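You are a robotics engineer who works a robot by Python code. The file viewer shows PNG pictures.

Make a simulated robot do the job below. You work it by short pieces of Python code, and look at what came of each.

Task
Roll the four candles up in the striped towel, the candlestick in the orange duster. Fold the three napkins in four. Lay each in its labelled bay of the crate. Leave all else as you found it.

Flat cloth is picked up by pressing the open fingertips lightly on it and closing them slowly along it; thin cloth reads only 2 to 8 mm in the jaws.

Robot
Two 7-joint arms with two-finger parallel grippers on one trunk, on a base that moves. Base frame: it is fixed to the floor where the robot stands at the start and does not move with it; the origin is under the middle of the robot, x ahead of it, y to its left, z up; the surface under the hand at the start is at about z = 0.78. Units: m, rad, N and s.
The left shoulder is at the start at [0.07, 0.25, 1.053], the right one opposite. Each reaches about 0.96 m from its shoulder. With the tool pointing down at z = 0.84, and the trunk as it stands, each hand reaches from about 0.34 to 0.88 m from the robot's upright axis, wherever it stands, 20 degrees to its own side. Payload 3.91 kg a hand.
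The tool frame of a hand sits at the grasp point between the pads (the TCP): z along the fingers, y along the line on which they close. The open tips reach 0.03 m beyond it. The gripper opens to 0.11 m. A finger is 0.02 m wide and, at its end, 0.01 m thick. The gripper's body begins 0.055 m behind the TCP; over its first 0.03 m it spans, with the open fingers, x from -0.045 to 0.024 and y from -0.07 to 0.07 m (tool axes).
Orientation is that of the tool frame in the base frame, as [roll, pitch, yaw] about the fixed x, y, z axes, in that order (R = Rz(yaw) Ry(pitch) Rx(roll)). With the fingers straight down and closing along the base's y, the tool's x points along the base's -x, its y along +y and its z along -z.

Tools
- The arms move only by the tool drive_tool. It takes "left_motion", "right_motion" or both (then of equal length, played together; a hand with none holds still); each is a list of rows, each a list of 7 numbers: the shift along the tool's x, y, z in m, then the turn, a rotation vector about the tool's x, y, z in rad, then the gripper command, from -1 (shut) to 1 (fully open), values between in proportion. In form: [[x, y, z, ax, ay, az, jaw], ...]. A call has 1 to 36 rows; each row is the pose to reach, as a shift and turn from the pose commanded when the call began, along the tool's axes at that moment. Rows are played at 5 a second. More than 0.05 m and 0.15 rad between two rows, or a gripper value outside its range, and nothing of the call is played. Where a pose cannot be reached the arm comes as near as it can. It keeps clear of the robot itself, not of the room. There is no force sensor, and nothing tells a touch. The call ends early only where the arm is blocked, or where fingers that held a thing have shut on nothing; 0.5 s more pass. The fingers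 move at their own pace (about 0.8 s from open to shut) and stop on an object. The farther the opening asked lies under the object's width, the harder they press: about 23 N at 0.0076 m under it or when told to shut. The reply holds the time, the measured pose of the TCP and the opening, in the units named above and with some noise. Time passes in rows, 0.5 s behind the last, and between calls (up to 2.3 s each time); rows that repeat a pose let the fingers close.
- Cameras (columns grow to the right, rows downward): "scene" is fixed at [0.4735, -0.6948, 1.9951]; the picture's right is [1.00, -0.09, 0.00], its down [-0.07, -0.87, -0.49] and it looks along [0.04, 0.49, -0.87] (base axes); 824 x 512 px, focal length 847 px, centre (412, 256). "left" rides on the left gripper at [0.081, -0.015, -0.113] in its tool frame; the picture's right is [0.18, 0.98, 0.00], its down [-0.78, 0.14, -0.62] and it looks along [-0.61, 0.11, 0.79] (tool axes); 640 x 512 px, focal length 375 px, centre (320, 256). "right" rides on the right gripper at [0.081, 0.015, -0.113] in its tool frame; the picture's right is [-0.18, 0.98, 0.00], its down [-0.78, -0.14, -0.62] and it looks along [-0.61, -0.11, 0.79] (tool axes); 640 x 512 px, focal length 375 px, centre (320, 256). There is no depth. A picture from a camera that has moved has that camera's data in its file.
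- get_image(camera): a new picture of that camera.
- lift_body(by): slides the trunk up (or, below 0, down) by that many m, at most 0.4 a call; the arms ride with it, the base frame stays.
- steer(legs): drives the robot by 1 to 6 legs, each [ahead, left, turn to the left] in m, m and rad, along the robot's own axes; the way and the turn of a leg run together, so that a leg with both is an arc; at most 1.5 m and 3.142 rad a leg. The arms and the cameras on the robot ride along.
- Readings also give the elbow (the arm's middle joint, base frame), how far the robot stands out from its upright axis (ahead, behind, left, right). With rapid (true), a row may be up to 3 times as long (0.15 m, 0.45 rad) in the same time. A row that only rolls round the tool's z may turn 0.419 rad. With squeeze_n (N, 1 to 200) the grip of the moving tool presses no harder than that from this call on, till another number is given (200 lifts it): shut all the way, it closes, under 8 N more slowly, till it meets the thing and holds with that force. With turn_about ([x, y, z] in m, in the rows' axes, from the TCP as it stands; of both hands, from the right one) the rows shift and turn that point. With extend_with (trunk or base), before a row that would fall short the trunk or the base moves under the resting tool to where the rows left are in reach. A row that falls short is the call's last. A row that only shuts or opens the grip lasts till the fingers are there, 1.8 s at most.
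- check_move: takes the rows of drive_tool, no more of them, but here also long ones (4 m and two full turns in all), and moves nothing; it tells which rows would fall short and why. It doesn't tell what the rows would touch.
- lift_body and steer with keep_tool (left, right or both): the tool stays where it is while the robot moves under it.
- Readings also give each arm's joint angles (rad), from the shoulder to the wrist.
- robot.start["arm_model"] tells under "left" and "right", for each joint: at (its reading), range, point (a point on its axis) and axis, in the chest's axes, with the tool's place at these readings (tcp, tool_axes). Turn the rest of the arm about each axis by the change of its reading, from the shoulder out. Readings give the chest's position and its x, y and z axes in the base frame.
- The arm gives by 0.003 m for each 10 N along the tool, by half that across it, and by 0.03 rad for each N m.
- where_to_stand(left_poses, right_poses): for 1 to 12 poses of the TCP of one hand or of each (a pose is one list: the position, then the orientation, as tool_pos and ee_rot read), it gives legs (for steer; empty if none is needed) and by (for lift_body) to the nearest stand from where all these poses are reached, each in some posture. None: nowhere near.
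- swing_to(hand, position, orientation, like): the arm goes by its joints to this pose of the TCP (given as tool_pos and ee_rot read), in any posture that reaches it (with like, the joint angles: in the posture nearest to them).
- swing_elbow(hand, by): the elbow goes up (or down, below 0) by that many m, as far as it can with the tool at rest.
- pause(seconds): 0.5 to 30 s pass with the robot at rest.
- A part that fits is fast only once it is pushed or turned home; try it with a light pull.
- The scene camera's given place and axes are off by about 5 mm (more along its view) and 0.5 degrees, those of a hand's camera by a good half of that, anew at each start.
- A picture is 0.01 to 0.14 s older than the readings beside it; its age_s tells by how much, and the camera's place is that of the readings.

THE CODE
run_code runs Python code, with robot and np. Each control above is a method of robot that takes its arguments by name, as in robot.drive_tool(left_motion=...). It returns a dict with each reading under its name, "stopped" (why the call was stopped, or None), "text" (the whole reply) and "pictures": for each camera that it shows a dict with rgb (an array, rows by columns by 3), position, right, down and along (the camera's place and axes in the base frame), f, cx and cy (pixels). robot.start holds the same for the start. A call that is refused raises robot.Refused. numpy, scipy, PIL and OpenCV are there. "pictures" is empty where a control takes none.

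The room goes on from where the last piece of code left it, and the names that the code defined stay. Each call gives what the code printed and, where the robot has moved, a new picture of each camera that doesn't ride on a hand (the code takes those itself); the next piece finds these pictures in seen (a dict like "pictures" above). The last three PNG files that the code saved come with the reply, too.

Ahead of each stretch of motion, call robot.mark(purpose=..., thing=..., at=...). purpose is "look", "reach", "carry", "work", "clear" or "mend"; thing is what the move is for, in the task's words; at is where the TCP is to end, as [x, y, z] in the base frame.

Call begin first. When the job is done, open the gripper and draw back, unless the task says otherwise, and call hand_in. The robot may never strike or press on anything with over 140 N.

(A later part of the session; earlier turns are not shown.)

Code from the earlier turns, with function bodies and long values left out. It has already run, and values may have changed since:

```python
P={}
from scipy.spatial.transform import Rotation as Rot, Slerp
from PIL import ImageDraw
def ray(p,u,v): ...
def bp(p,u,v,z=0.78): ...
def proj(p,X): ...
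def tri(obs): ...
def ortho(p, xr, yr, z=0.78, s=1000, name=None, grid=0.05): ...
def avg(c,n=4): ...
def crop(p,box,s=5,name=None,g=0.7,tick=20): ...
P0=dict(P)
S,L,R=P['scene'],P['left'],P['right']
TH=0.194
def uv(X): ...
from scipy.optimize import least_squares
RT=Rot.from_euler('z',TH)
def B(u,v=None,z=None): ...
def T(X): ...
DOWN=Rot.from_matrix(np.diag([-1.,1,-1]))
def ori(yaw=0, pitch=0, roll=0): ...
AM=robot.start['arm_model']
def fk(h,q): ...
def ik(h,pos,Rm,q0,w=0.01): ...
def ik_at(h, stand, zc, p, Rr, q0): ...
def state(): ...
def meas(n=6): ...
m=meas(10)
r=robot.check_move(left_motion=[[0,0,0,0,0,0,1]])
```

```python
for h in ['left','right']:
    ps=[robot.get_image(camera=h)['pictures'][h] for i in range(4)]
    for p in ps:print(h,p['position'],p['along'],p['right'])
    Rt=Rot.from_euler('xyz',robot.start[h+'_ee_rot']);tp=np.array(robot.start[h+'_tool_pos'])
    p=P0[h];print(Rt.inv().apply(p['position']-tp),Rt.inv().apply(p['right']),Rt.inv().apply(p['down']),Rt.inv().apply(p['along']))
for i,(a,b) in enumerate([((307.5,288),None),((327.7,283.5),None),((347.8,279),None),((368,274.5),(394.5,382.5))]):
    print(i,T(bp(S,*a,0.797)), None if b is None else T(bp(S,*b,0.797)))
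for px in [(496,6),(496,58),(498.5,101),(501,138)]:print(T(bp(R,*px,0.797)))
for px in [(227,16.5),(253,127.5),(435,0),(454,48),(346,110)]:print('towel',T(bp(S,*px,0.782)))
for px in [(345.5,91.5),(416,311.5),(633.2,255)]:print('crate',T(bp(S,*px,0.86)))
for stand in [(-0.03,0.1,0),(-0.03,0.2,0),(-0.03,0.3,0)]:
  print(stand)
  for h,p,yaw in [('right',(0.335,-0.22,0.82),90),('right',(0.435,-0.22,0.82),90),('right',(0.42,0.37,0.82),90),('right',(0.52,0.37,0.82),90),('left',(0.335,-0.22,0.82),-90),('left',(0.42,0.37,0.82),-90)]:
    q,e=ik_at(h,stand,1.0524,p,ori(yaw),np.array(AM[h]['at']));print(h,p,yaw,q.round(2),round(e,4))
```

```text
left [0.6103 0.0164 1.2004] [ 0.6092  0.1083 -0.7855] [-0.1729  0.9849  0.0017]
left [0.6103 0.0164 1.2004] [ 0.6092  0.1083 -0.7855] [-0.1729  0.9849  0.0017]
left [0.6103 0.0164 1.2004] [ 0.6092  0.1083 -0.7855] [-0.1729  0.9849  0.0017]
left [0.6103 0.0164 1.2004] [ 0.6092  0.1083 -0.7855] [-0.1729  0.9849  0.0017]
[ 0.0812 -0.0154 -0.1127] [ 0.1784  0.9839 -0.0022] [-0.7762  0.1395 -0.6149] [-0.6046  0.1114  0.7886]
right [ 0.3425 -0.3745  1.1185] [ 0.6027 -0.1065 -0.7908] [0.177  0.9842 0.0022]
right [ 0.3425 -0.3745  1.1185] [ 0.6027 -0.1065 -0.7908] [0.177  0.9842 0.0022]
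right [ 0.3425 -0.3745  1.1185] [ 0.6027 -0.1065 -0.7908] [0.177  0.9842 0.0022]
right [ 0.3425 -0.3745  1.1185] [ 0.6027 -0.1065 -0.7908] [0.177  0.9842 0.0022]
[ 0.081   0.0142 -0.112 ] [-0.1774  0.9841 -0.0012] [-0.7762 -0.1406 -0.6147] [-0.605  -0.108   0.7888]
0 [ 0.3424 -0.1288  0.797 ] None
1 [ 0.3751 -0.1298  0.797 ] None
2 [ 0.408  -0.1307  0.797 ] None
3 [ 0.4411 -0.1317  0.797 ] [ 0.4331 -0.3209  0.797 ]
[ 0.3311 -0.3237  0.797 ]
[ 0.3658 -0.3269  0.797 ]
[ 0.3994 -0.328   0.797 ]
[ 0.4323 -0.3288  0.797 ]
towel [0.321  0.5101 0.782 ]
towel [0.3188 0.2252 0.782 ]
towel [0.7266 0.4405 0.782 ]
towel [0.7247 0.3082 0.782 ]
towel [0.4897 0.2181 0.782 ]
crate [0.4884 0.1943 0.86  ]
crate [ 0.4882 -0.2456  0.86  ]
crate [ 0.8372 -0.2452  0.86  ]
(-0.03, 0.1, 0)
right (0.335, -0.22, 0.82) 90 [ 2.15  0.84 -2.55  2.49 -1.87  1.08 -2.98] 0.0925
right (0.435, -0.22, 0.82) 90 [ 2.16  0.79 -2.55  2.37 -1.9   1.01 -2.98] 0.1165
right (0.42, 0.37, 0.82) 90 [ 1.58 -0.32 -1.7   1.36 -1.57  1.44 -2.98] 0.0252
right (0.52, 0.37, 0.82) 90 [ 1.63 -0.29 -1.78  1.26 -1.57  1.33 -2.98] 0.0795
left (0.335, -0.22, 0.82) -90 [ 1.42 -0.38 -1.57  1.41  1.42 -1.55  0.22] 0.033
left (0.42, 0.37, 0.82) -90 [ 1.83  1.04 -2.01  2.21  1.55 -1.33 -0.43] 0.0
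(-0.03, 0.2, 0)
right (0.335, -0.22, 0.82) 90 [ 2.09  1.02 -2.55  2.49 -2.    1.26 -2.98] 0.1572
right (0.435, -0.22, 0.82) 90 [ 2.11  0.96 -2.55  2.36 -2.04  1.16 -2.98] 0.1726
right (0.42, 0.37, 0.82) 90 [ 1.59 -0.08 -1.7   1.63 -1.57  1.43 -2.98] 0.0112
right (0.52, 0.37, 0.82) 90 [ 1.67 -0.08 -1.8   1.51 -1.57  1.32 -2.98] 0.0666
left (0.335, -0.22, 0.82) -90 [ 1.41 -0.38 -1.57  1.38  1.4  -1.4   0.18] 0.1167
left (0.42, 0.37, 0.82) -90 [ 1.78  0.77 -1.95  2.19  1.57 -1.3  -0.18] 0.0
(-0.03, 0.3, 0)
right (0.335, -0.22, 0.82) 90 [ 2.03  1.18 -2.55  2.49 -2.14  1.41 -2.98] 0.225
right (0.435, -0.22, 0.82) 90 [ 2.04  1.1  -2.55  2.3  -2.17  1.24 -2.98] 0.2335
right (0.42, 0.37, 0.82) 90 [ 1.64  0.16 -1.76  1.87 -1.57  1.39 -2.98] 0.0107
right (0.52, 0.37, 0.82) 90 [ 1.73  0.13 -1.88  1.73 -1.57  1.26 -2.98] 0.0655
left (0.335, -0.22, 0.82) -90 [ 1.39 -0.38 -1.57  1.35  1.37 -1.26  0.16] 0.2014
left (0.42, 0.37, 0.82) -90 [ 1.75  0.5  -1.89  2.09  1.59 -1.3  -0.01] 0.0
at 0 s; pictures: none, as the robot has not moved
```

```python
for stand in [(-0.05,0.15,0),(-0.05,0.25,0)]:
  print(stand)
  for h,p,yaw,pit in [('right',(0.335,-0.22,0.82),-90,0),('right',(0.435,-0.22,0.82),-90,0),('right',(0.42,0.37,0.82),-90,0),('right',(0.52,0.37,0.82),-90,0),('right',(0.32,0.29,0.81),-90,0),('right',(0.32,0.29,0.81),0,0),('right',(0.5,0.31,0.82),-90,40),('right',(0.5,0.31,0.82),-90,-40),('right',(0.5,0.31,0.82),-270,0),('left',(0.32,0.45,0.81),-90,0),('left',(0.5,0.42,0.82),-90,40),('left',(0.5,0.42,0.82),-90,-40),('left',(0.65,0.42,0.82),-90,40),('left',(0.45,0.5,1.1),80,0)]:
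    q0=np.array(AM[h]['at']).copy();q0[6]+=np.radians(yaw)*(1 if h=='left' else -1)
    q,e=ik_at(h,stand,1.0524,p,ori(yaw,pit),q0);print(h,p,yaw,pit,q.round(2),round(e,4))
```

```text
(-0.05, 0.15, 0)
right (0.335, -0.22, 0.82) -90 0 [ 2.17  1.41 -2.36  2.34 -1.64  1.37 -0.67] 0.0
right (0.435, -0.22, 0.82) -90 0 [ 2.06  1.17 -2.28  2.06 -1.52  1.26 -0.76] 0.0
right (0.42, 0.37, 0.82) -90 0 [ 1.81 -0.26 -1.94  1.39 -1.24  1.2  -0.02] 0.0
right (0.52, 0.37, 0.82) -90 0 [ 1.74 -0.3  -1.97  1.06 -1.19  1.28 -0.31] 0.0
right (0.32, 0.29, 0.81) -90 0 [ 1.83 -0.1  -1.92  1.86 -1.41  1.14  0.31] 0.0
right (0.32, 0.29, 0.81) 0 0 [ 1.83 -0.1  -1.92  1.86 -1.41  1.14 -1.26] 0.0
right (0.5, 0.31, 0.82) -90 40 [ 1.56 -0.25 -1.89  0.75 -0.77  1.75 -0.6 ] 0.0
right (0.5, 0.31, 0.82) -90 -40 [ 1.73 -0.13 -1.95  1.66 -2.14  1.36  0.38] 0.0
right (0.5, 0.31, 0.82) -270 0 [ 1.78 -0.13 -1.96  1.33 -1.25  1.22  2.93] 0.0
left (0.32, 0.45, 0.81) -90 0 [ 1.8   1.25 -2.02  2.43  1.44 -1.37 -0.4 ] 0.0
left (0.5, 0.42, 0.82) -90 40 [ 1.68  0.68 -1.98  1.43  2.15 -1.79 -0.87] 0.0
left (0.5, 0.42, 0.82) -90 -40 [ 1.6   1.09 -1.88  2.26  0.69 -1.15 -0.15] 0.0
left (0.65, 0.42, 0.82) -90 40 [ 1.6   0.22 -2.23  0.5   2.31 -1.99 -1.37] 0.0
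left (0.45, 0.5, 1.1) 80 0 [ 2.2   1.06 -1.73  1.84  1.97 -1.87  2.21] 0.0
(-0.05, 0.25, 0)
right (0.335, -0.22, 0.82) -90 0 [ 2.24  1.67 -2.34  2.2  -1.68  1.53 -1.02] 0.0
right (0.435, -0.22, 0.82) -90 0 [ 2.14  1.35 -2.34  1.93 -1.53  1.33 -1.04] 0.0
right (0.42, 0.37, 0.82) -90 0 [ 1.83 -0.02 -1.95  1.68 -1.33  1.17  0.03] 0.0
right (0.52, 0.37, 0.82) -90 0 [ 1.78 -0.04 -1.97  1.37 -1.26  1.22 -0.26] 0.0
right (0.32, 0.29, 0.81) -90 0 [ 1.81  0.15 -1.93  2.1  -1.52  1.17  0.32] 0.0
right (0.32, 0.29, 0.81) 0 0 [ 1.81  0.15 -1.93  2.1  -1.52  1.17 -1.25] 0.0
right (0.5, 0.31, 0.82) -90 40 [ 1.62  0.01 -1.93  1.08 -0.76  1.67 -0.6 ] 0.0
right (0.5, 0.31, 0.82) -90 -40 [ 1.7   0.13 -1.93  1.91 -2.26  1.4   0.37] 0.0
right (0.5, 0.31, 0.82) -270 0 [ 1.81  0.11 -1.98  1.58 -1.32  1.19  2.94] 0.0
left (0.32, 0.45, 0.81) -90 0 [ 1.75  0.91 -1.96  2.43  1.46 -1.33 -0.06] 0.0
left (0.5, 0.42, 0.82) -90 40 [ 1.65  0.51 -1.93  1.41  2.22 -1.74 -0.73] 0.0
left (0.5, 0.42, 0.82) -90 -40 [ 1.58  0.8  -1.85  2.23  0.69 -1.32  0.05] 0.0
left (0.65, 0.42, 0.82) -90 40 [ 1.58  0.06 -2.23  0.45  2.39 -1.99 -1.25] 0.0001
left (0.45, 0.5, 1.1) 80 0 [ 2.2   0.88 -1.73  1.87  2.05 -1.77  2.41] 0.0
at 0 s; pictures: none, as the robot has not moved
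```

```python
LAST=robot.start
def leg_to(u,v,hd=0):
    x,y,h=LAST['robot x, y, heading'];D=B(u,v,0)[:2]-[x,y];th=TH+hd-h
    D=np.array([[np.cos(h),np.sin(h)],[-np.sin(h),np.cos(h)]])@D
    if abs(th)<1e-4:return [float(D[0]),float(D[1]),float(th)]
    V=np.array([[np.sin(th),-(1-np.cos(th))],[1-np.cos(th),np.sin(th)]])/th
    w=np.linalg.solve(V,D);return [float(w[0]),float(w[1]),float(th)]
MOUNT={}
for h in ['left','right']:
    sg=1 if h=='left' else -1
    pos=np.array([0.081,-0.015*sg,-0.1127])
    al=np.array([-0.605,0.110*sg,0.7887]);al/=np.linalg.norm(al)
    ri=np.array([0.179*sg,0.984,0]);ri-=al*(ri@al);ri/=np.linalg.norm(ri)
    MOUNT[h]=(pos,Rot.from_matrix(np.c_[ri,np.cross(al,ri),al]))
def tool_from_pic(h,p):
    Rc=Rot.from_matrix(np.c_[p['right'],p['down'],p['along']]);Rt=Rc*MOUNT[h][1].inv()
    return np.array(p['position'])-Rt.apply(MOUNT[h][0]),Rt
def tool(h):
    return tool_from_pic(h,robot.get_image(camera=h)['pictures'][h])
def show(r):
    print('t',r['time'],'stopped',r['stopped'])
    for h in ['left','right']:
        Rr=RT.inv()*Rot.from_euler('xyz',r[h+'_ee_rot'])*DOWN.inv()
        print(h,T(r[h+'_tool_pos']),'yaw,roll,pitch',Rr.as_euler('zxy',degrees=True).round(1),'open',r[h+'_opening'],'q',np.round(r[h+'_joint angles'],2),'elb',T(r[h+'_elbow']).round(2))
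    x,y,hd=r['robot x, y, heading'];print('base',T([x,y,0])[:2],round(hd-TH,4),'chest z',r['chest position'][2])
def look(c,n=3,save=True,s=2):
    p=avg(c,n);P[c]=p
    if save:crop(p,(0,0,p['rgb'].shape[1],p['rgb'].shape[0] if c=='scene' else 400),s,f'{c}.png',g=0.8,tick=40)
    return p
def orthoT(p,ur,vr,z=0.78,s=1500,name=None,grid=0.05):
    q=dict(p)
    for k in ['position','right','down','along']:q[k]=T(p[k])
    return ortho(q,ur,vr,z,s,name,grid)
lg=leg_to(-0.06,0.25);print(lg)
robot.mark(purpose='reach',thing='candles',at=B(0.36,-0.14,1.0).tolist())
LAST=robot.steer(legs=[lg]);show(LAST)
for h in ['left','right']:
    look(h);print(T(tool(h)[0]))
```

```text
[-0.08147854635501546, 0.24635909247469154, 0.19]
t 2.0 stopped None
left [0.636  0.2751 1.0878] yaw,roll,pitch [-0.6  0.2 -0.2] open 0.1099 q [ 2.02  0.16 -1.76  1.01  2.   -1.71  0.84] elb [0.38 0.54 1.22]
right [ 0.3653 -0.1427  1.0048] yaw,roll,pitch [-0.2  0.2  0.3] open 0.1099 q [ 2.46  1.32 -2.13  2.15 -1.23  1.72 -2.35] elb [ 0.09 -0.38  1.14]
base [-0.0582  0.2499] -0.003 chest z 1.0522
[0.6358 0.2752 1.0876]
[ 0.3654 -0.1431  1.004 ]
at 2 s; pictures: scene, left.png, right.png
```

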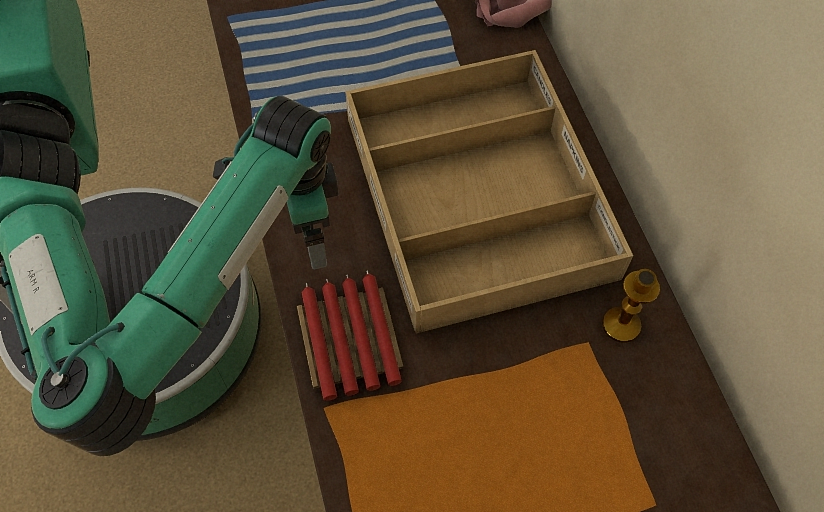

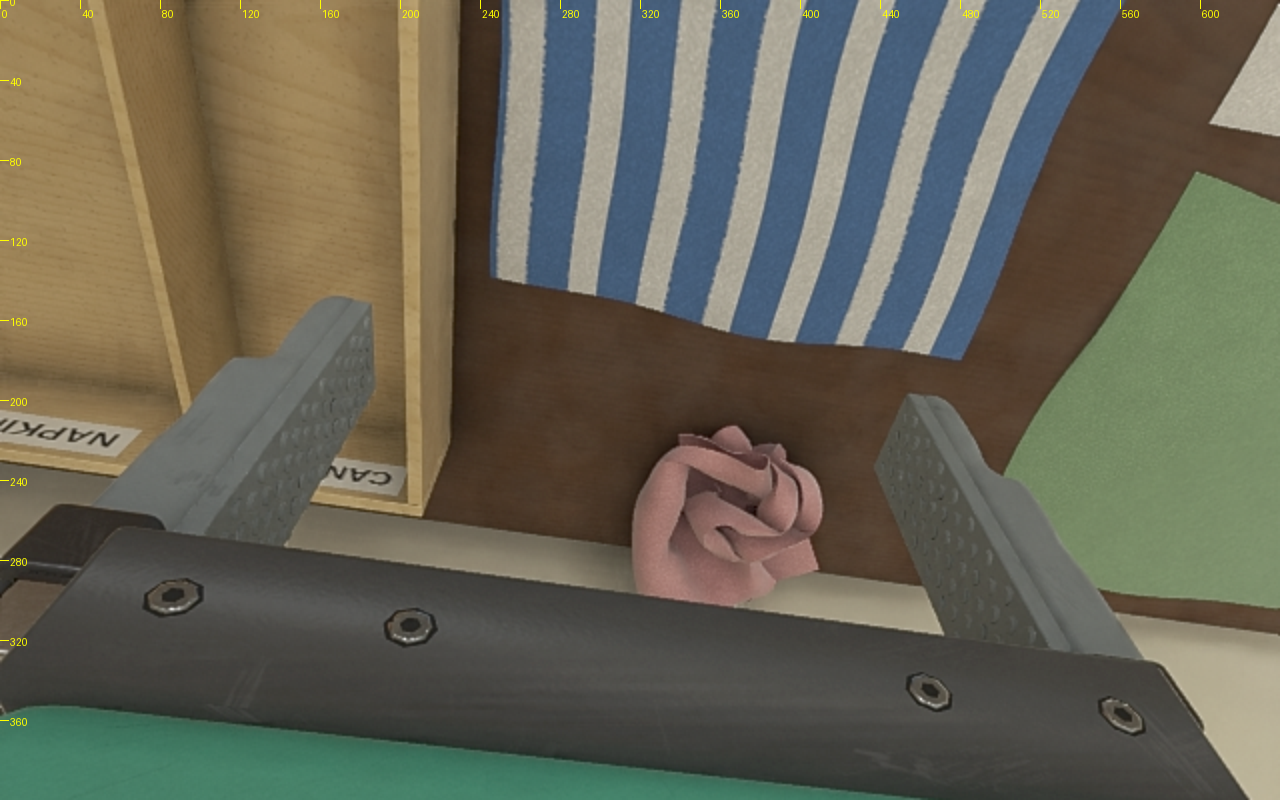

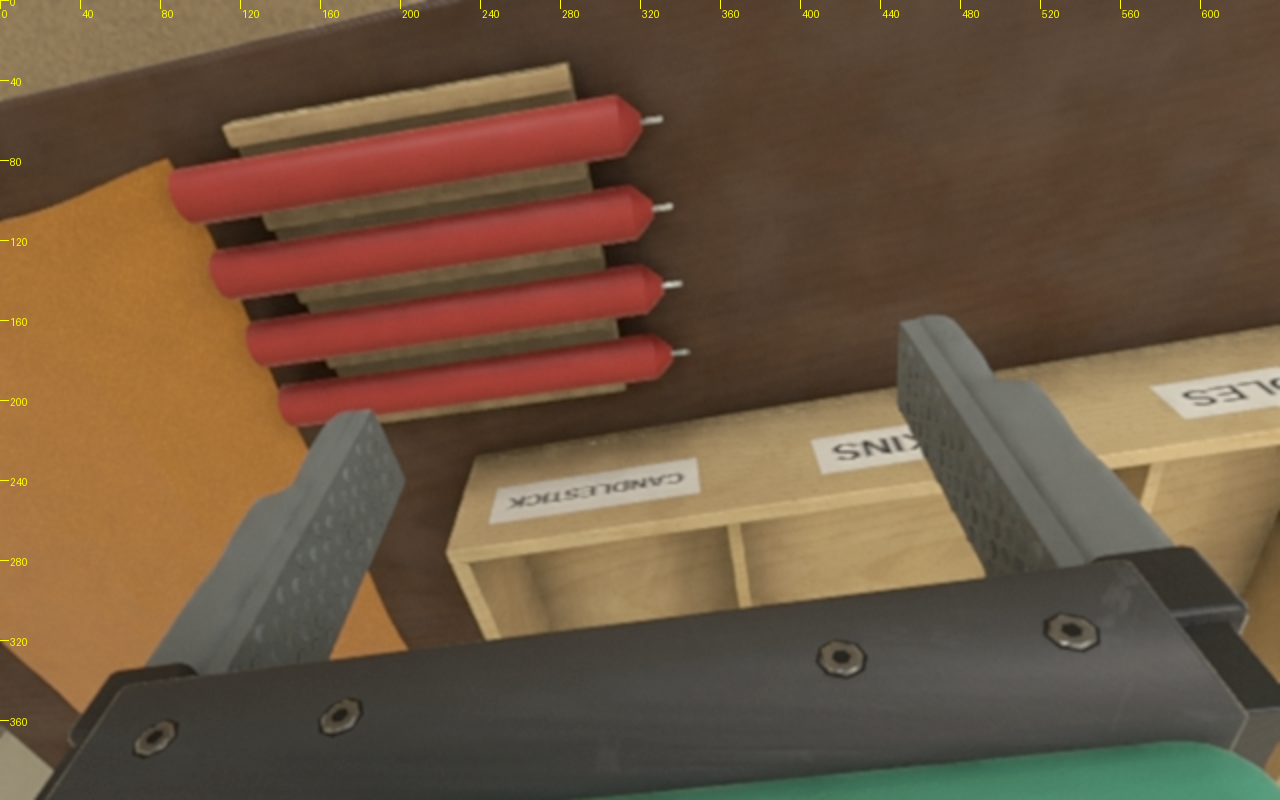

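```python
L1,R1=P['left'],P['right'];S1=look('scene',5,False)
orthoT(L1,(0.45,1.0),(0.0,0.95),s=1500,name='o1.png')
orthoT(R1,(0.28,0.55),(-0.4,-0.05),z=0.797,s=4000,name='o2.png',grid=0.02)
crop(L1,(290,190,440,320),8,'c1.png')
print('crate near right bottom',[T(x) if i==0 else x for i,x in enumerate(tri([(R0:=P0['right'],584,157),(R1,238,228.5)]))])
print('crate near right top',[T(x) if i==0 else x for i,x in enumerate(tri([(R0,637,196),(R1,223.5,276)]))])
print('duster corner',[T(x) if i==0 else x for i,x in enumerate(tri([(R0,475,-3),(R1,83.5,79.5)]))])
print('rack corner',[T(x) if i==0 else x for i,x in enumerate(tri([(S1,297,306),(R1,284.5,31.5)]))])
for a,b in [((306.5,283),(331,59.5)),((327,279),(336,103)),((347,274.5),(340.5,142)),((367,270),(344.5,176))]:
    X,e=tri([(S1,*a),(R1,*b)]);print('wick',T(X),e)
```

```text
Traceback (most recent call last):
  File "code10", line 6
SyntaxError: assignment expression cannot be used in a comprehension iterable expression
at 2 s; pictures: none, as the robot has not moved
```

```python
L1,R1=P['left'],P['right'];S1=look('scene',5,False);R0=P0['right']
def triT(*obs):
    X,e=tri(obs);return T(X),e
orthoT(L1,(0.45,1.0),(0.0,0.95),s=1500,name='o1.png')
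orthoT(R1,(0.28,0.55),(-0.4,-0.05),z=0.797,s=4000,name='o2.png',grid=0.02)
crop(L1,(290,190,440,320),8,'c1.png')
print('crate near right bottom',triT((R0,584,157),(R1,238,228.5)))
print('crate near right top',triT((R0,637,196),(R1,223.5,276)))
print('duster corner',triT((R0,475,-3),(R1,83.5,79.5)))
print('rack corner',triT((S1,297,306),(R1,284.5,31.5)))
print('crate far left top',triT((P0['left'],590.5,233),(L1,211,258)))
for a,b in [((306.5,283),(331,59.5)),((327,279),(336,103)),((347,274.5),(340.5,142)),((367,270),(344.5,176))]:
    print('wick',triT((S1,*a),(R1,*b)))
```

```text
crate near right bottom (array([ 0.4869, -0.2529,  0.7824]), [array([-0.1, -0.5]), array([0.1, 0.4])])
crate near right top (array([ 0.4873, -0.2535,  0.8583]), [array([0.1, 0.3]), array([-0. , -0.3])])
duster corner (array([ 0.3226, -0.3324,  0.7816]), [array([-0. , -0.6]), array([0.2, 0.5])])
rack corner (array([ 0.3183, -0.1587,  0.8027]), [array([-0.8,  0.3]), array([0.8, 2.1])])
crate far left top (array([0.8367, 0.1851, 0.8677]), [array([-0.2, -1.5]), array([-0. ,  1.4])])
wick (array([ 0.3411, -0.1283,  0.8118]), [array([-0.9,  0.5]), array([1. , 2.3])])
wick (array([ 0.3734, -0.1291,  0.8086]), [array([-1.1,  0.9]), array([1.6, 2.6])])
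wick (array([ 0.4058, -0.1299,  0.8078]), [array([-1.1,  1.2]), array([1.9, 2.5])])
wick (array([ 0.4384, -0.1306,  0.8064]), [array([-1.1,  1.5]), array([2.2, 2.6])])
at 2 s; pictures: o1.png, o2.png, c1.png
```

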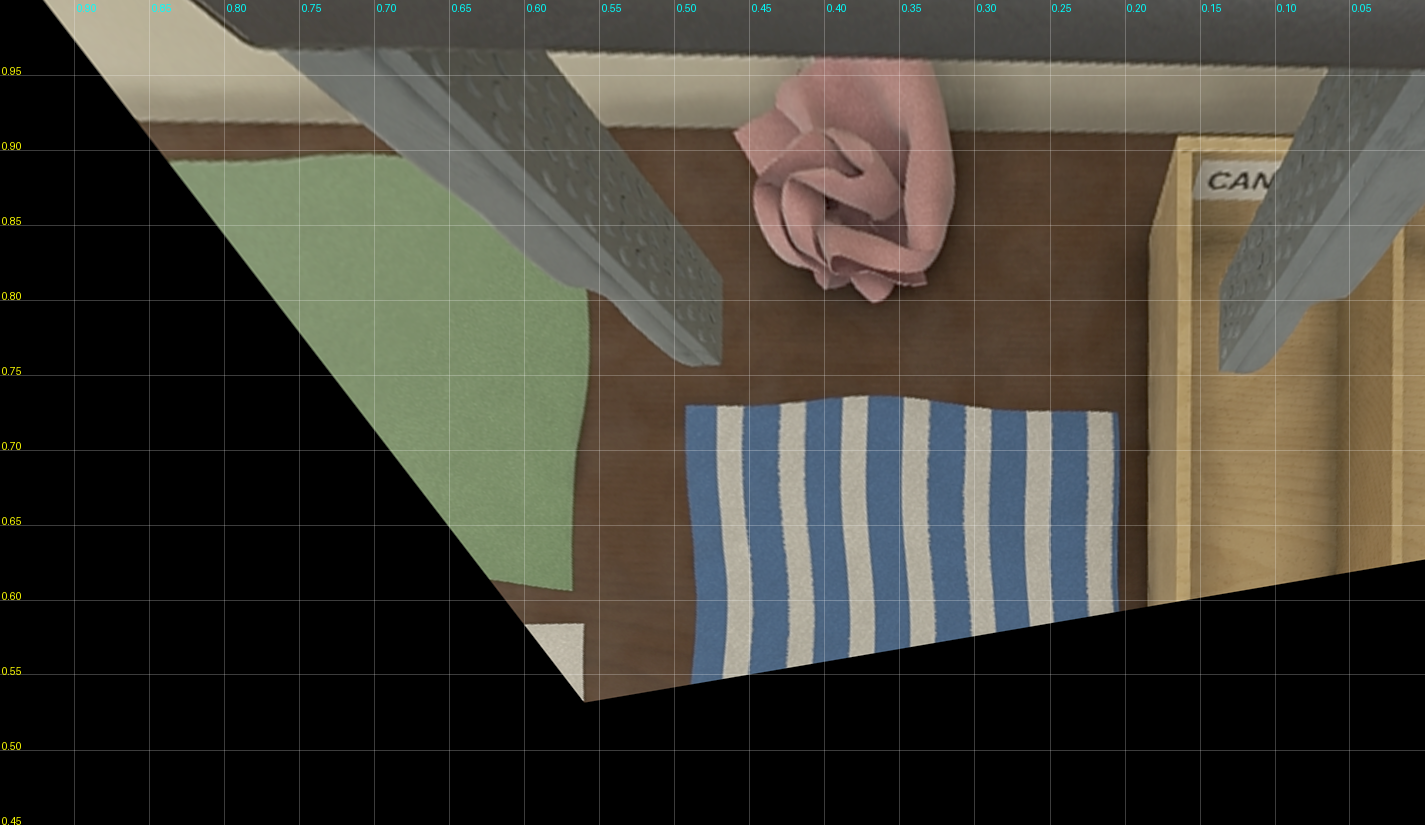

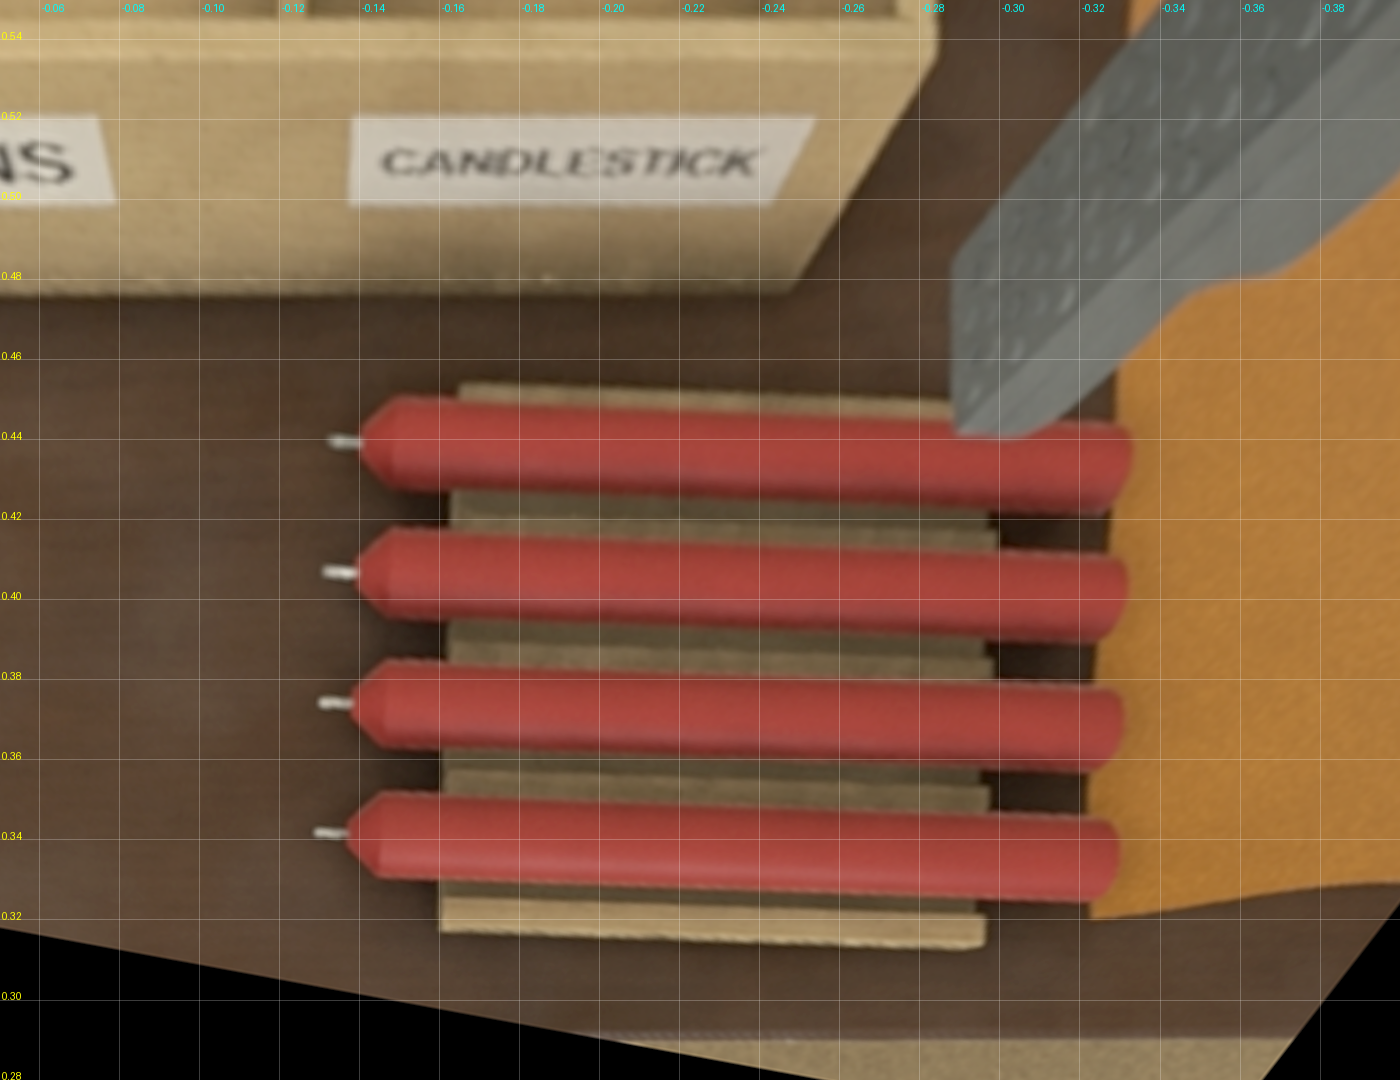

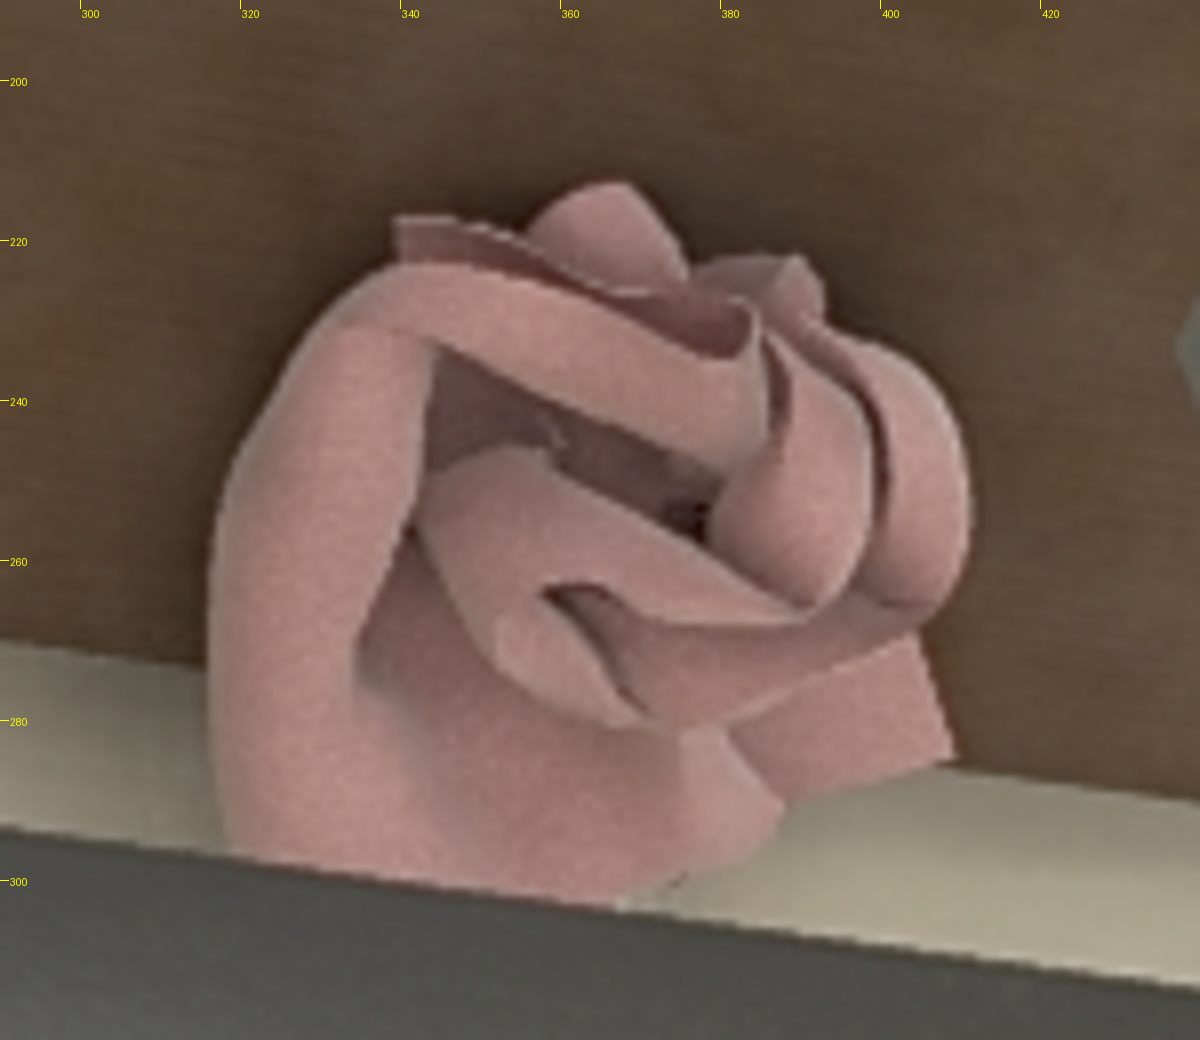

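```python
from scipy.interpolate import PchipInterpolator, CubicSpline
CMD={}
def sync(h=None,keep_jaw=True):
    for k in ([h] if h else ['left','right']):
        p,Rr=tool(k);CMD[k]=[T(p),Rr,CMD[k][2] if k in CMD else 0.11]
sync()
def jaw(w): return float(np.clip(w/0.055-1,-1,1))
def seg(h,wps,start=None,step=0.04,rstep=0.13,n=None,ease=True):
    """smooth path through waypoints (pos in table axes, rot or None, opening or None); returns list of poses"""
    cur=start or CMD[h];pts=[cur]
    for w in wps:
        w=list(w)+[None]*(3-len(w))
        pts.append([np.array(w[0],float) if w[0] is not None else pts[-1][0],w[1] if w[1] is not None else pts[-1][1],w[2] if w[2] is not None else pts[-1][2]])
    d=[max(np.linalg.norm(b[0]-a[0])/step,(b[1]*a[1].inv()).magnitude()/rstep,1e-3) for a,b in zip(pts,pts[1:])]
    s=np.r_[0,np.cumsum(d)]
    fp=PchipInterpolator(s,np.array([p[0] for p in pts])) if len(pts)>2 else (lambda x:pts[0][0]+np.outer(np.atleast_1d(x)/s[-1],pts[1][0]-pts[0][0]))
    fr=Slerp(s,Rot.concatenate([p[1] for p in pts]))
    ss=np.linspace(0,s[-1],600);PP=fp(ss);RR=fr(ss)
    dd=np.maximum(np.linalg.norm(np.diff(PP,axis=0),axis=1)/step,(RR[1:]*RR[:-1].inv()).magnitude()/rstep)+1e-9
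    a=np.r_[0,np.cumsum(dd)]
    N=n or max(1,int(np.ceil(a[-1]+(1.0 if ease and a[-1]>1.5 else 0))))
    wgt=np.ones(N)
    if ease and N>=3:wgt[0]=wgt[-1]=0.5
    tt=np.interp(np.cumsum(wgt)/wgt.sum()*a[-1],a,ss);tt=np.clip(tt,0,s[-1])
    return [[np.array(fp(np.array([t]))[0]),fr(t),float(np.interp(t,s,[p[2] for p in pts]))] for t in tt]
def hold(pose,n=1,w=None):
    return [[pose[0],pose[1],pose[2] if w is None else w] for i in range(n)]
def rows(h,poses):
    p0,R0_,_=CMD[h];out=[]
    for p,Rr,w in poses:
        out.append([float(x) for x in np.r_[R0_.inv().apply(B(p)-B(p0)),(R0_.inv()*Rr).as_rotvec(),jaw(w)]])
    return out
def pad(left,right):
    if left and right:
        n=max(len(left),len(right));left=left+hold(left[-1],n-len(left));right=right+hold(right[-1],n-len(right))
    return left,right
def check(left=None,right=None):
    left,right=pad(left,right);kw={}
    if left:kw['left_motion']=rows('left',left)
    if right:kw['right_motion']=rows('right',right)
    return robot.check_move(**kw)['text']
def go(left=None,right=None,chk=True,**kw0):
    global LAST
    left,right=pad(left,right);n=len(left or right)
    for i in range(0,n,36):
        l=left[i:i+36] if left else None;r_=right[i:i+36] if right else None
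        if chk:
            t=check(l,r_)
            if 'every row is in reach' not in t: raise RuntimeError(t)
        kw=dict(kw0)
        if l:kw['left_motion']=rows('left',l)
        if r_:kw['right_motion']=rows('right',r_)
        LAST=robot.drive_tool(**kw)
        if l:CMD['left']=list(l[-1])
        if r_:CMD['right']=list(r_[-1])
        if LAST['stopped']:
            print(LAST['text']);show(LAST);raise RuntimeError('stopped: '+str(LAST['stopped']))
    show(LAST)
    for h in ['left','right']:
        p,Rr=tool(h);print(' err',h,((T(p)-CMD[h][0])*1000).round(1),'mm',np.degrees(T((Rr*CMD[h][1].inv()).as_rotvec())).round(2))
    return LAST
def mark(purpose,thing,at): robot.mark(purpose=purpose,thing=thing,at=[float(x) for x in B(at)])
pr=seg('right',[((0.3365,-0.235,0.875),ori(-92),0.026)])
pl=seg('left',[((0.42,0.70,1.13),ori(0),0.11)],n=len(pr))
print(len(pr),check(pl,pr))
mark('reach','candle',(0.3365,-0.235,0.875))
go(pl,pr)
look('left');look('right')
```

```text
14 every row is in reach
t 6.0 stopped None
left [0.4179 0.703  1.1287] yaw,roll,pitch [-0.2 -0.1 -0.1] open 0.1099 q [ 2.32  1.23 -1.77  1.76  1.92 -2.02  0.58] elb [0.13 0.87 1.15]
right [ 0.3341 -0.2325  0.8785] yaw,roll,pitch [-91.9  -0.1  -0.1] open 0.0261 q [ 2.33  1.66 -2.24  2.17 -1.58  1.68 -1.01] elb [ 0.   -0.4   1.03]
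base [-0.0584  0.2501] -0.003 chest z 1.0528
 err left [-2.3  3.1 -1.5] mm [ 0.04 -0.08 -0.25]
 err right [-3.   1.9  2.8] mm [ 0.02 -0.07  0.12]
at 6 s; pictures: scene, left.png, right.png
```

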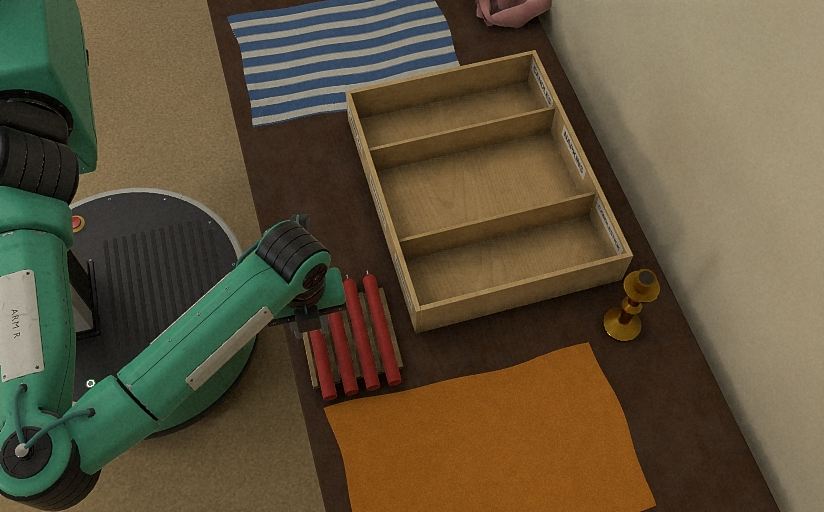

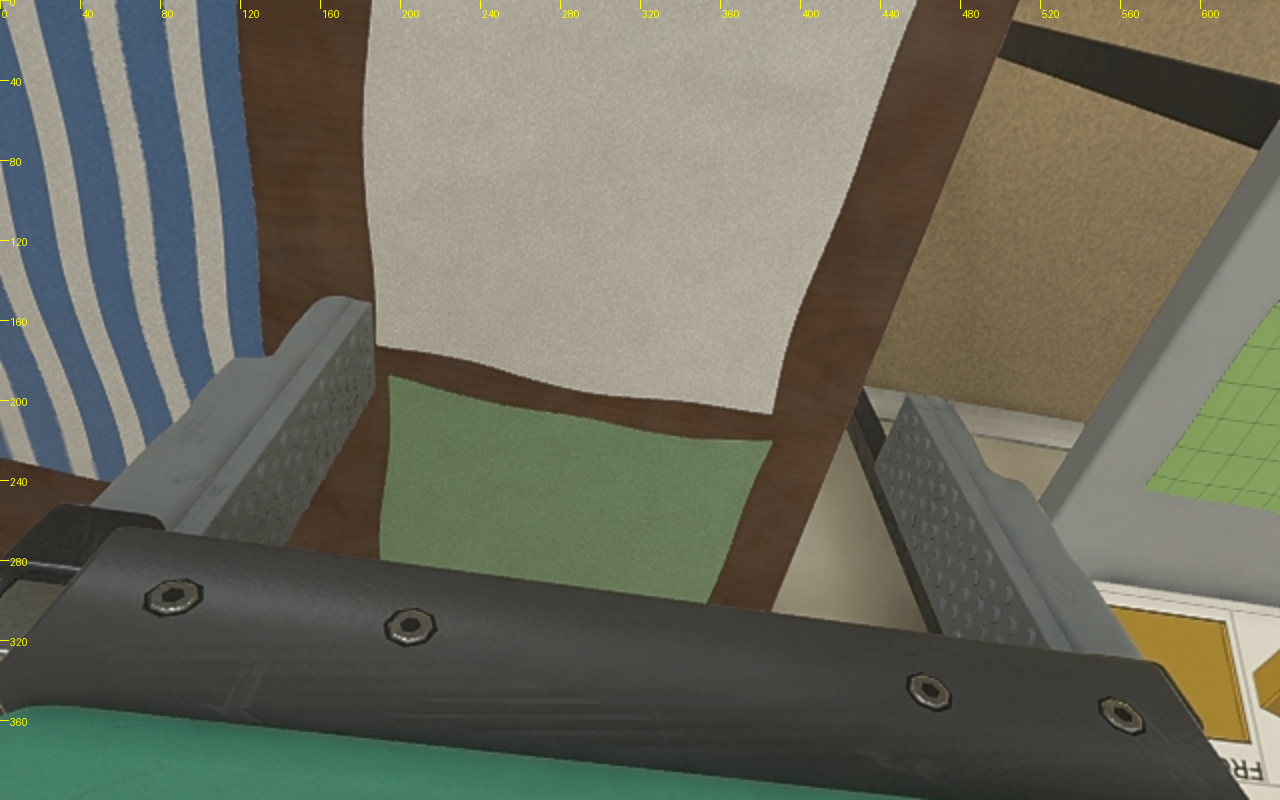

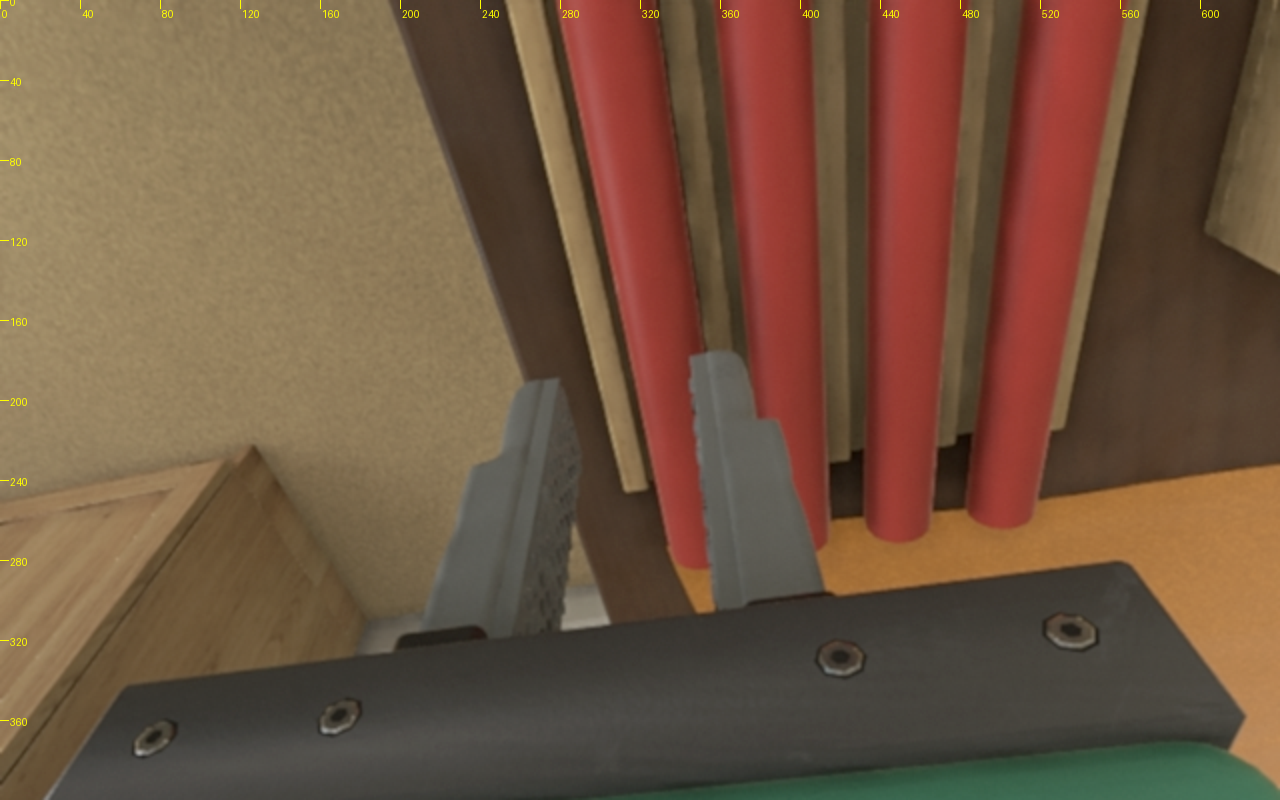

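```python
L2,R2=P['left'],P['right']
def overlay(h,p,pts,box,s,name,w=None):
    I=crop(p,box,s,None,g=0.8);d=ImageDraw.Draw(I)
    for X in pts:
        u_,v_=proj(p,X);x=(u_-box[0])*s;y=(v_-box[1])*s
        d.line([x-6,y,x+6,y],fill=(0,255,0));d.line([x,y-6,x,y+6],fill=(0,255,0))
    I.save(name)
def tips(h,p,w,z=0.03):
    tp,Rt=tool_from_pic(h,p)
    return [tp+Rt.apply([x,sg*(w/2+t),z]) for x in (0.01,-0.01) for sg in (-1,1) for t in (0,0.01)]
overlay('right',R2,tips('right',R2,0.0261),(220,140,420,280),7,'c1.png')
overlay('right',R1,tips('right',R1,0.11),(140,130,520,270),4,'c2.png')
orthoT(R2,(0.28,0.5),(-0.36,-0.12),z=0.798,s=5000,name='o2.png',grid=0.01)
print(triT((R1,238,228.5),(R2,603,116)))
print('rack corner',triT((R1,111.5,62),(R2,312,246)))
```

```text
(array([ 0.5021, -0.2607,  0.7591]), [array([1.1, 1.1]), array([-3.3,  1.6])])
rack corner (array([ 0.3139, -0.3017,  0.7829]), [array([ 0.5, -0.6]), array([0.6, 0.7])])
at 6 s; pictures: c1.png, c2.png, o2.png
```

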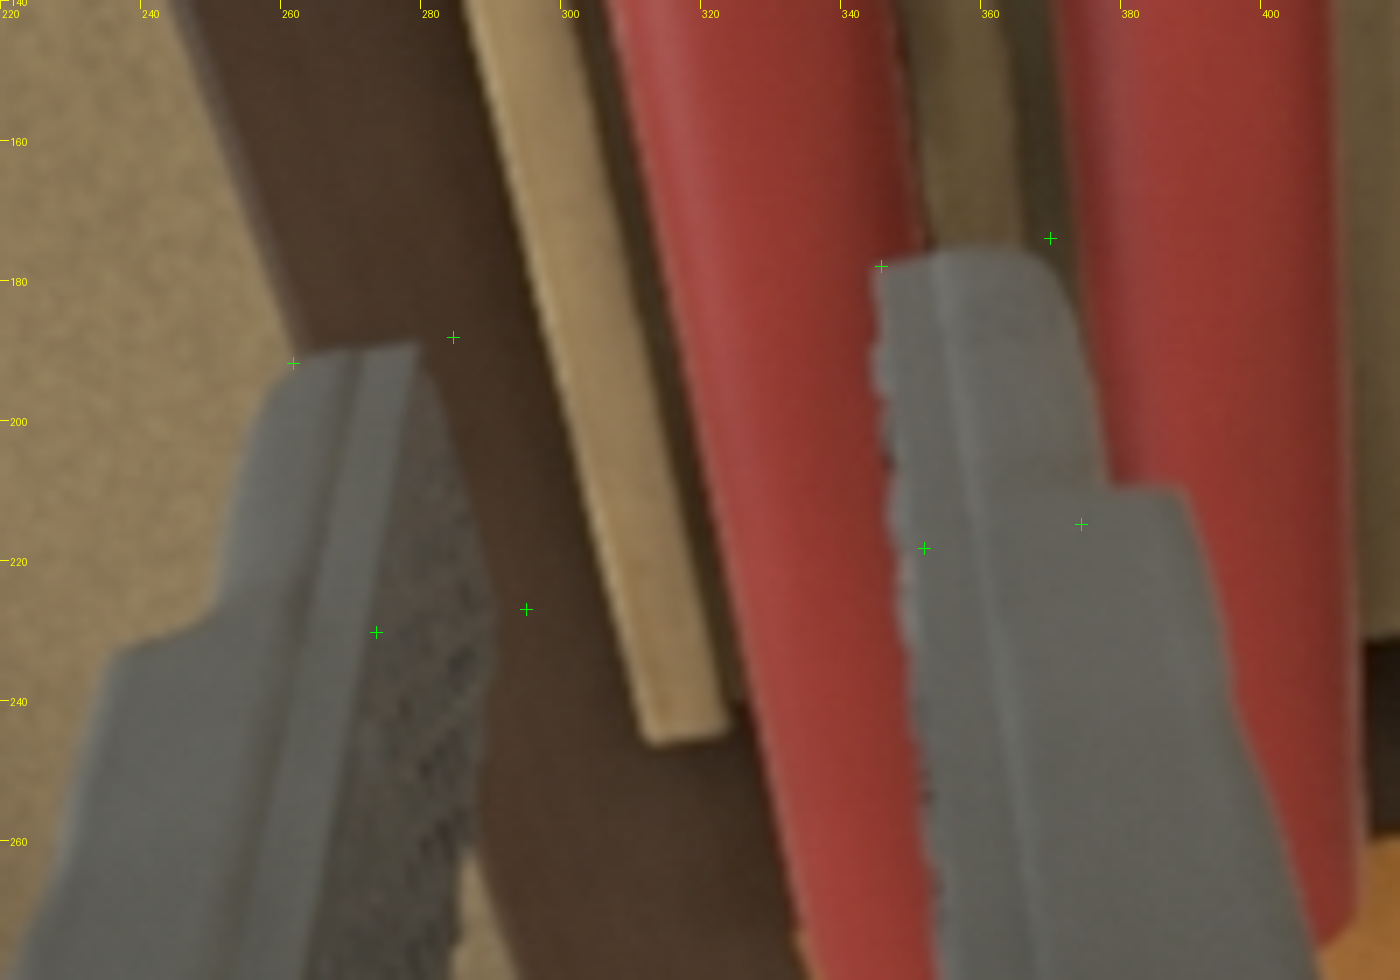

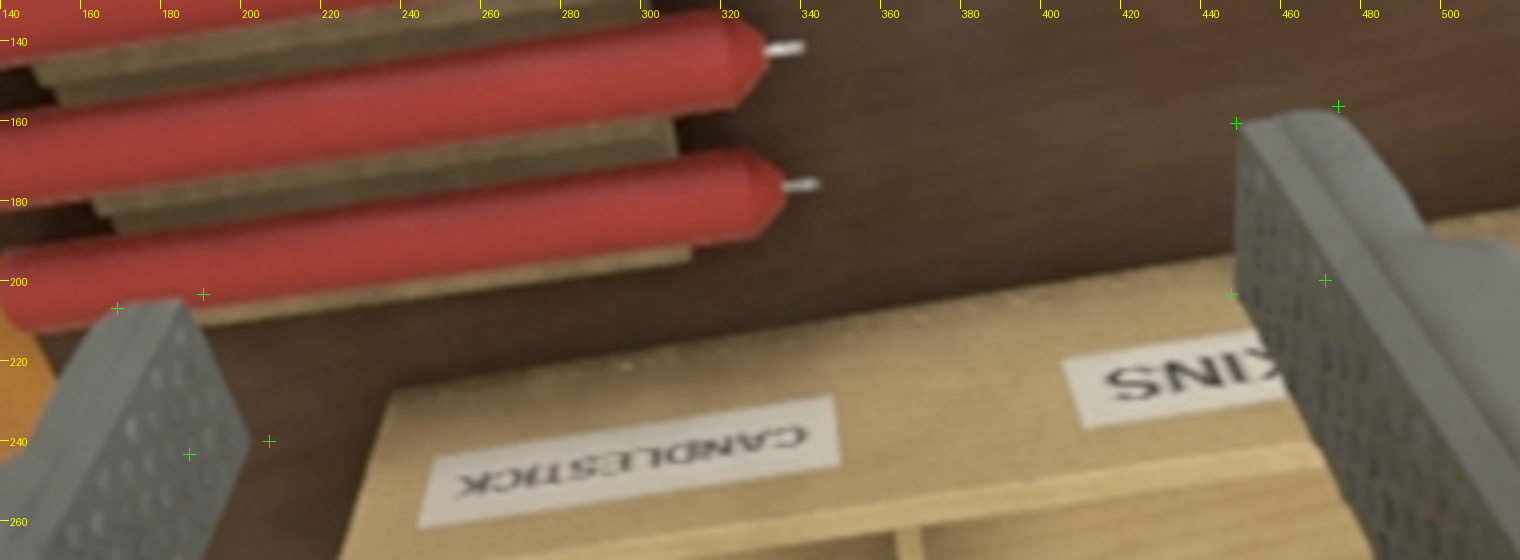

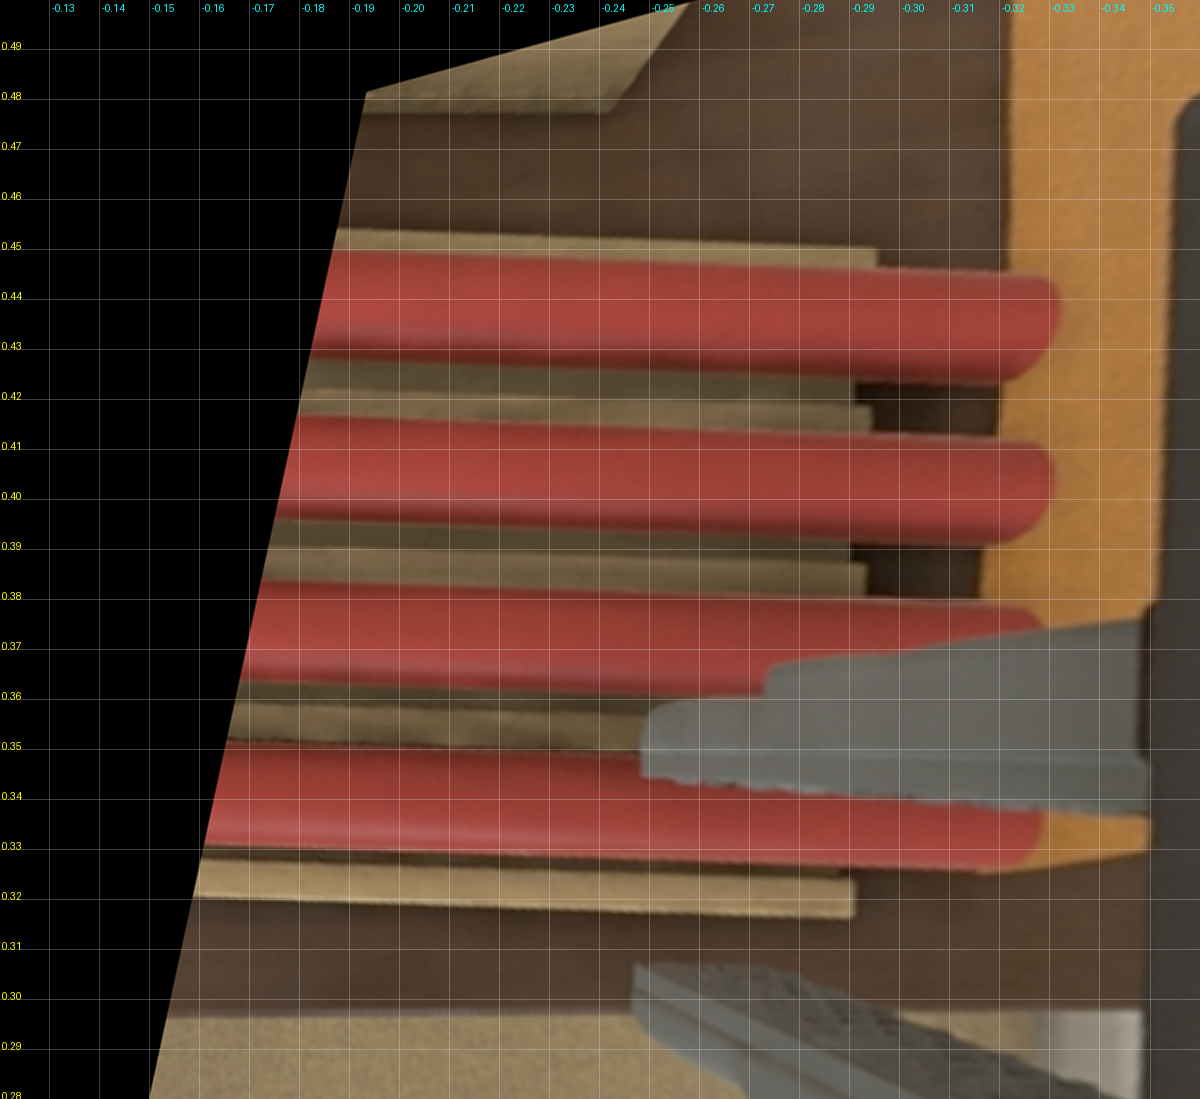

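```python
sync()
mark('reach','candle',(0.3385,-0.2325,0.8235))
p=seg('right',[((0.3383,-0.2325,0.85),ori(-92)),((0.3383,-0.2325,0.8235),)],step=0.016)
go(right=p)
r=look('right',2,False);crop(r,(200,60,460,280),5,'c1.png')
```

```text
t 7.4 stopped None
left [0.4182 0.7032 1.1289] yaw,roll,pitch [-0.2 -0.1 -0.1] open 0.1099 q [ 2.32  1.23 -1.77  1.76  1.92 -2.02  0.58] elb [0.13 0.87 1.15]
right [ 0.3391 -0.2315  0.8238] yaw,roll,pitch [-92.  -0.  -0.] open 0.0261 q [ 2.22  1.64 -2.3   2.15 -1.66  1.52 -1.01] elb [ 0.01 -0.4   1.03]
base [-0.0584  0.2501] -0.003 chest z 1.0528
 err left [0.3 0.2 0.2] mm [-0.    0.01  0.01]
 err right [ 0.4  0.5 -0.3] mm [ 0.08 -0.01  0.06]
at 7 s; pictures: scene, c1.png
```

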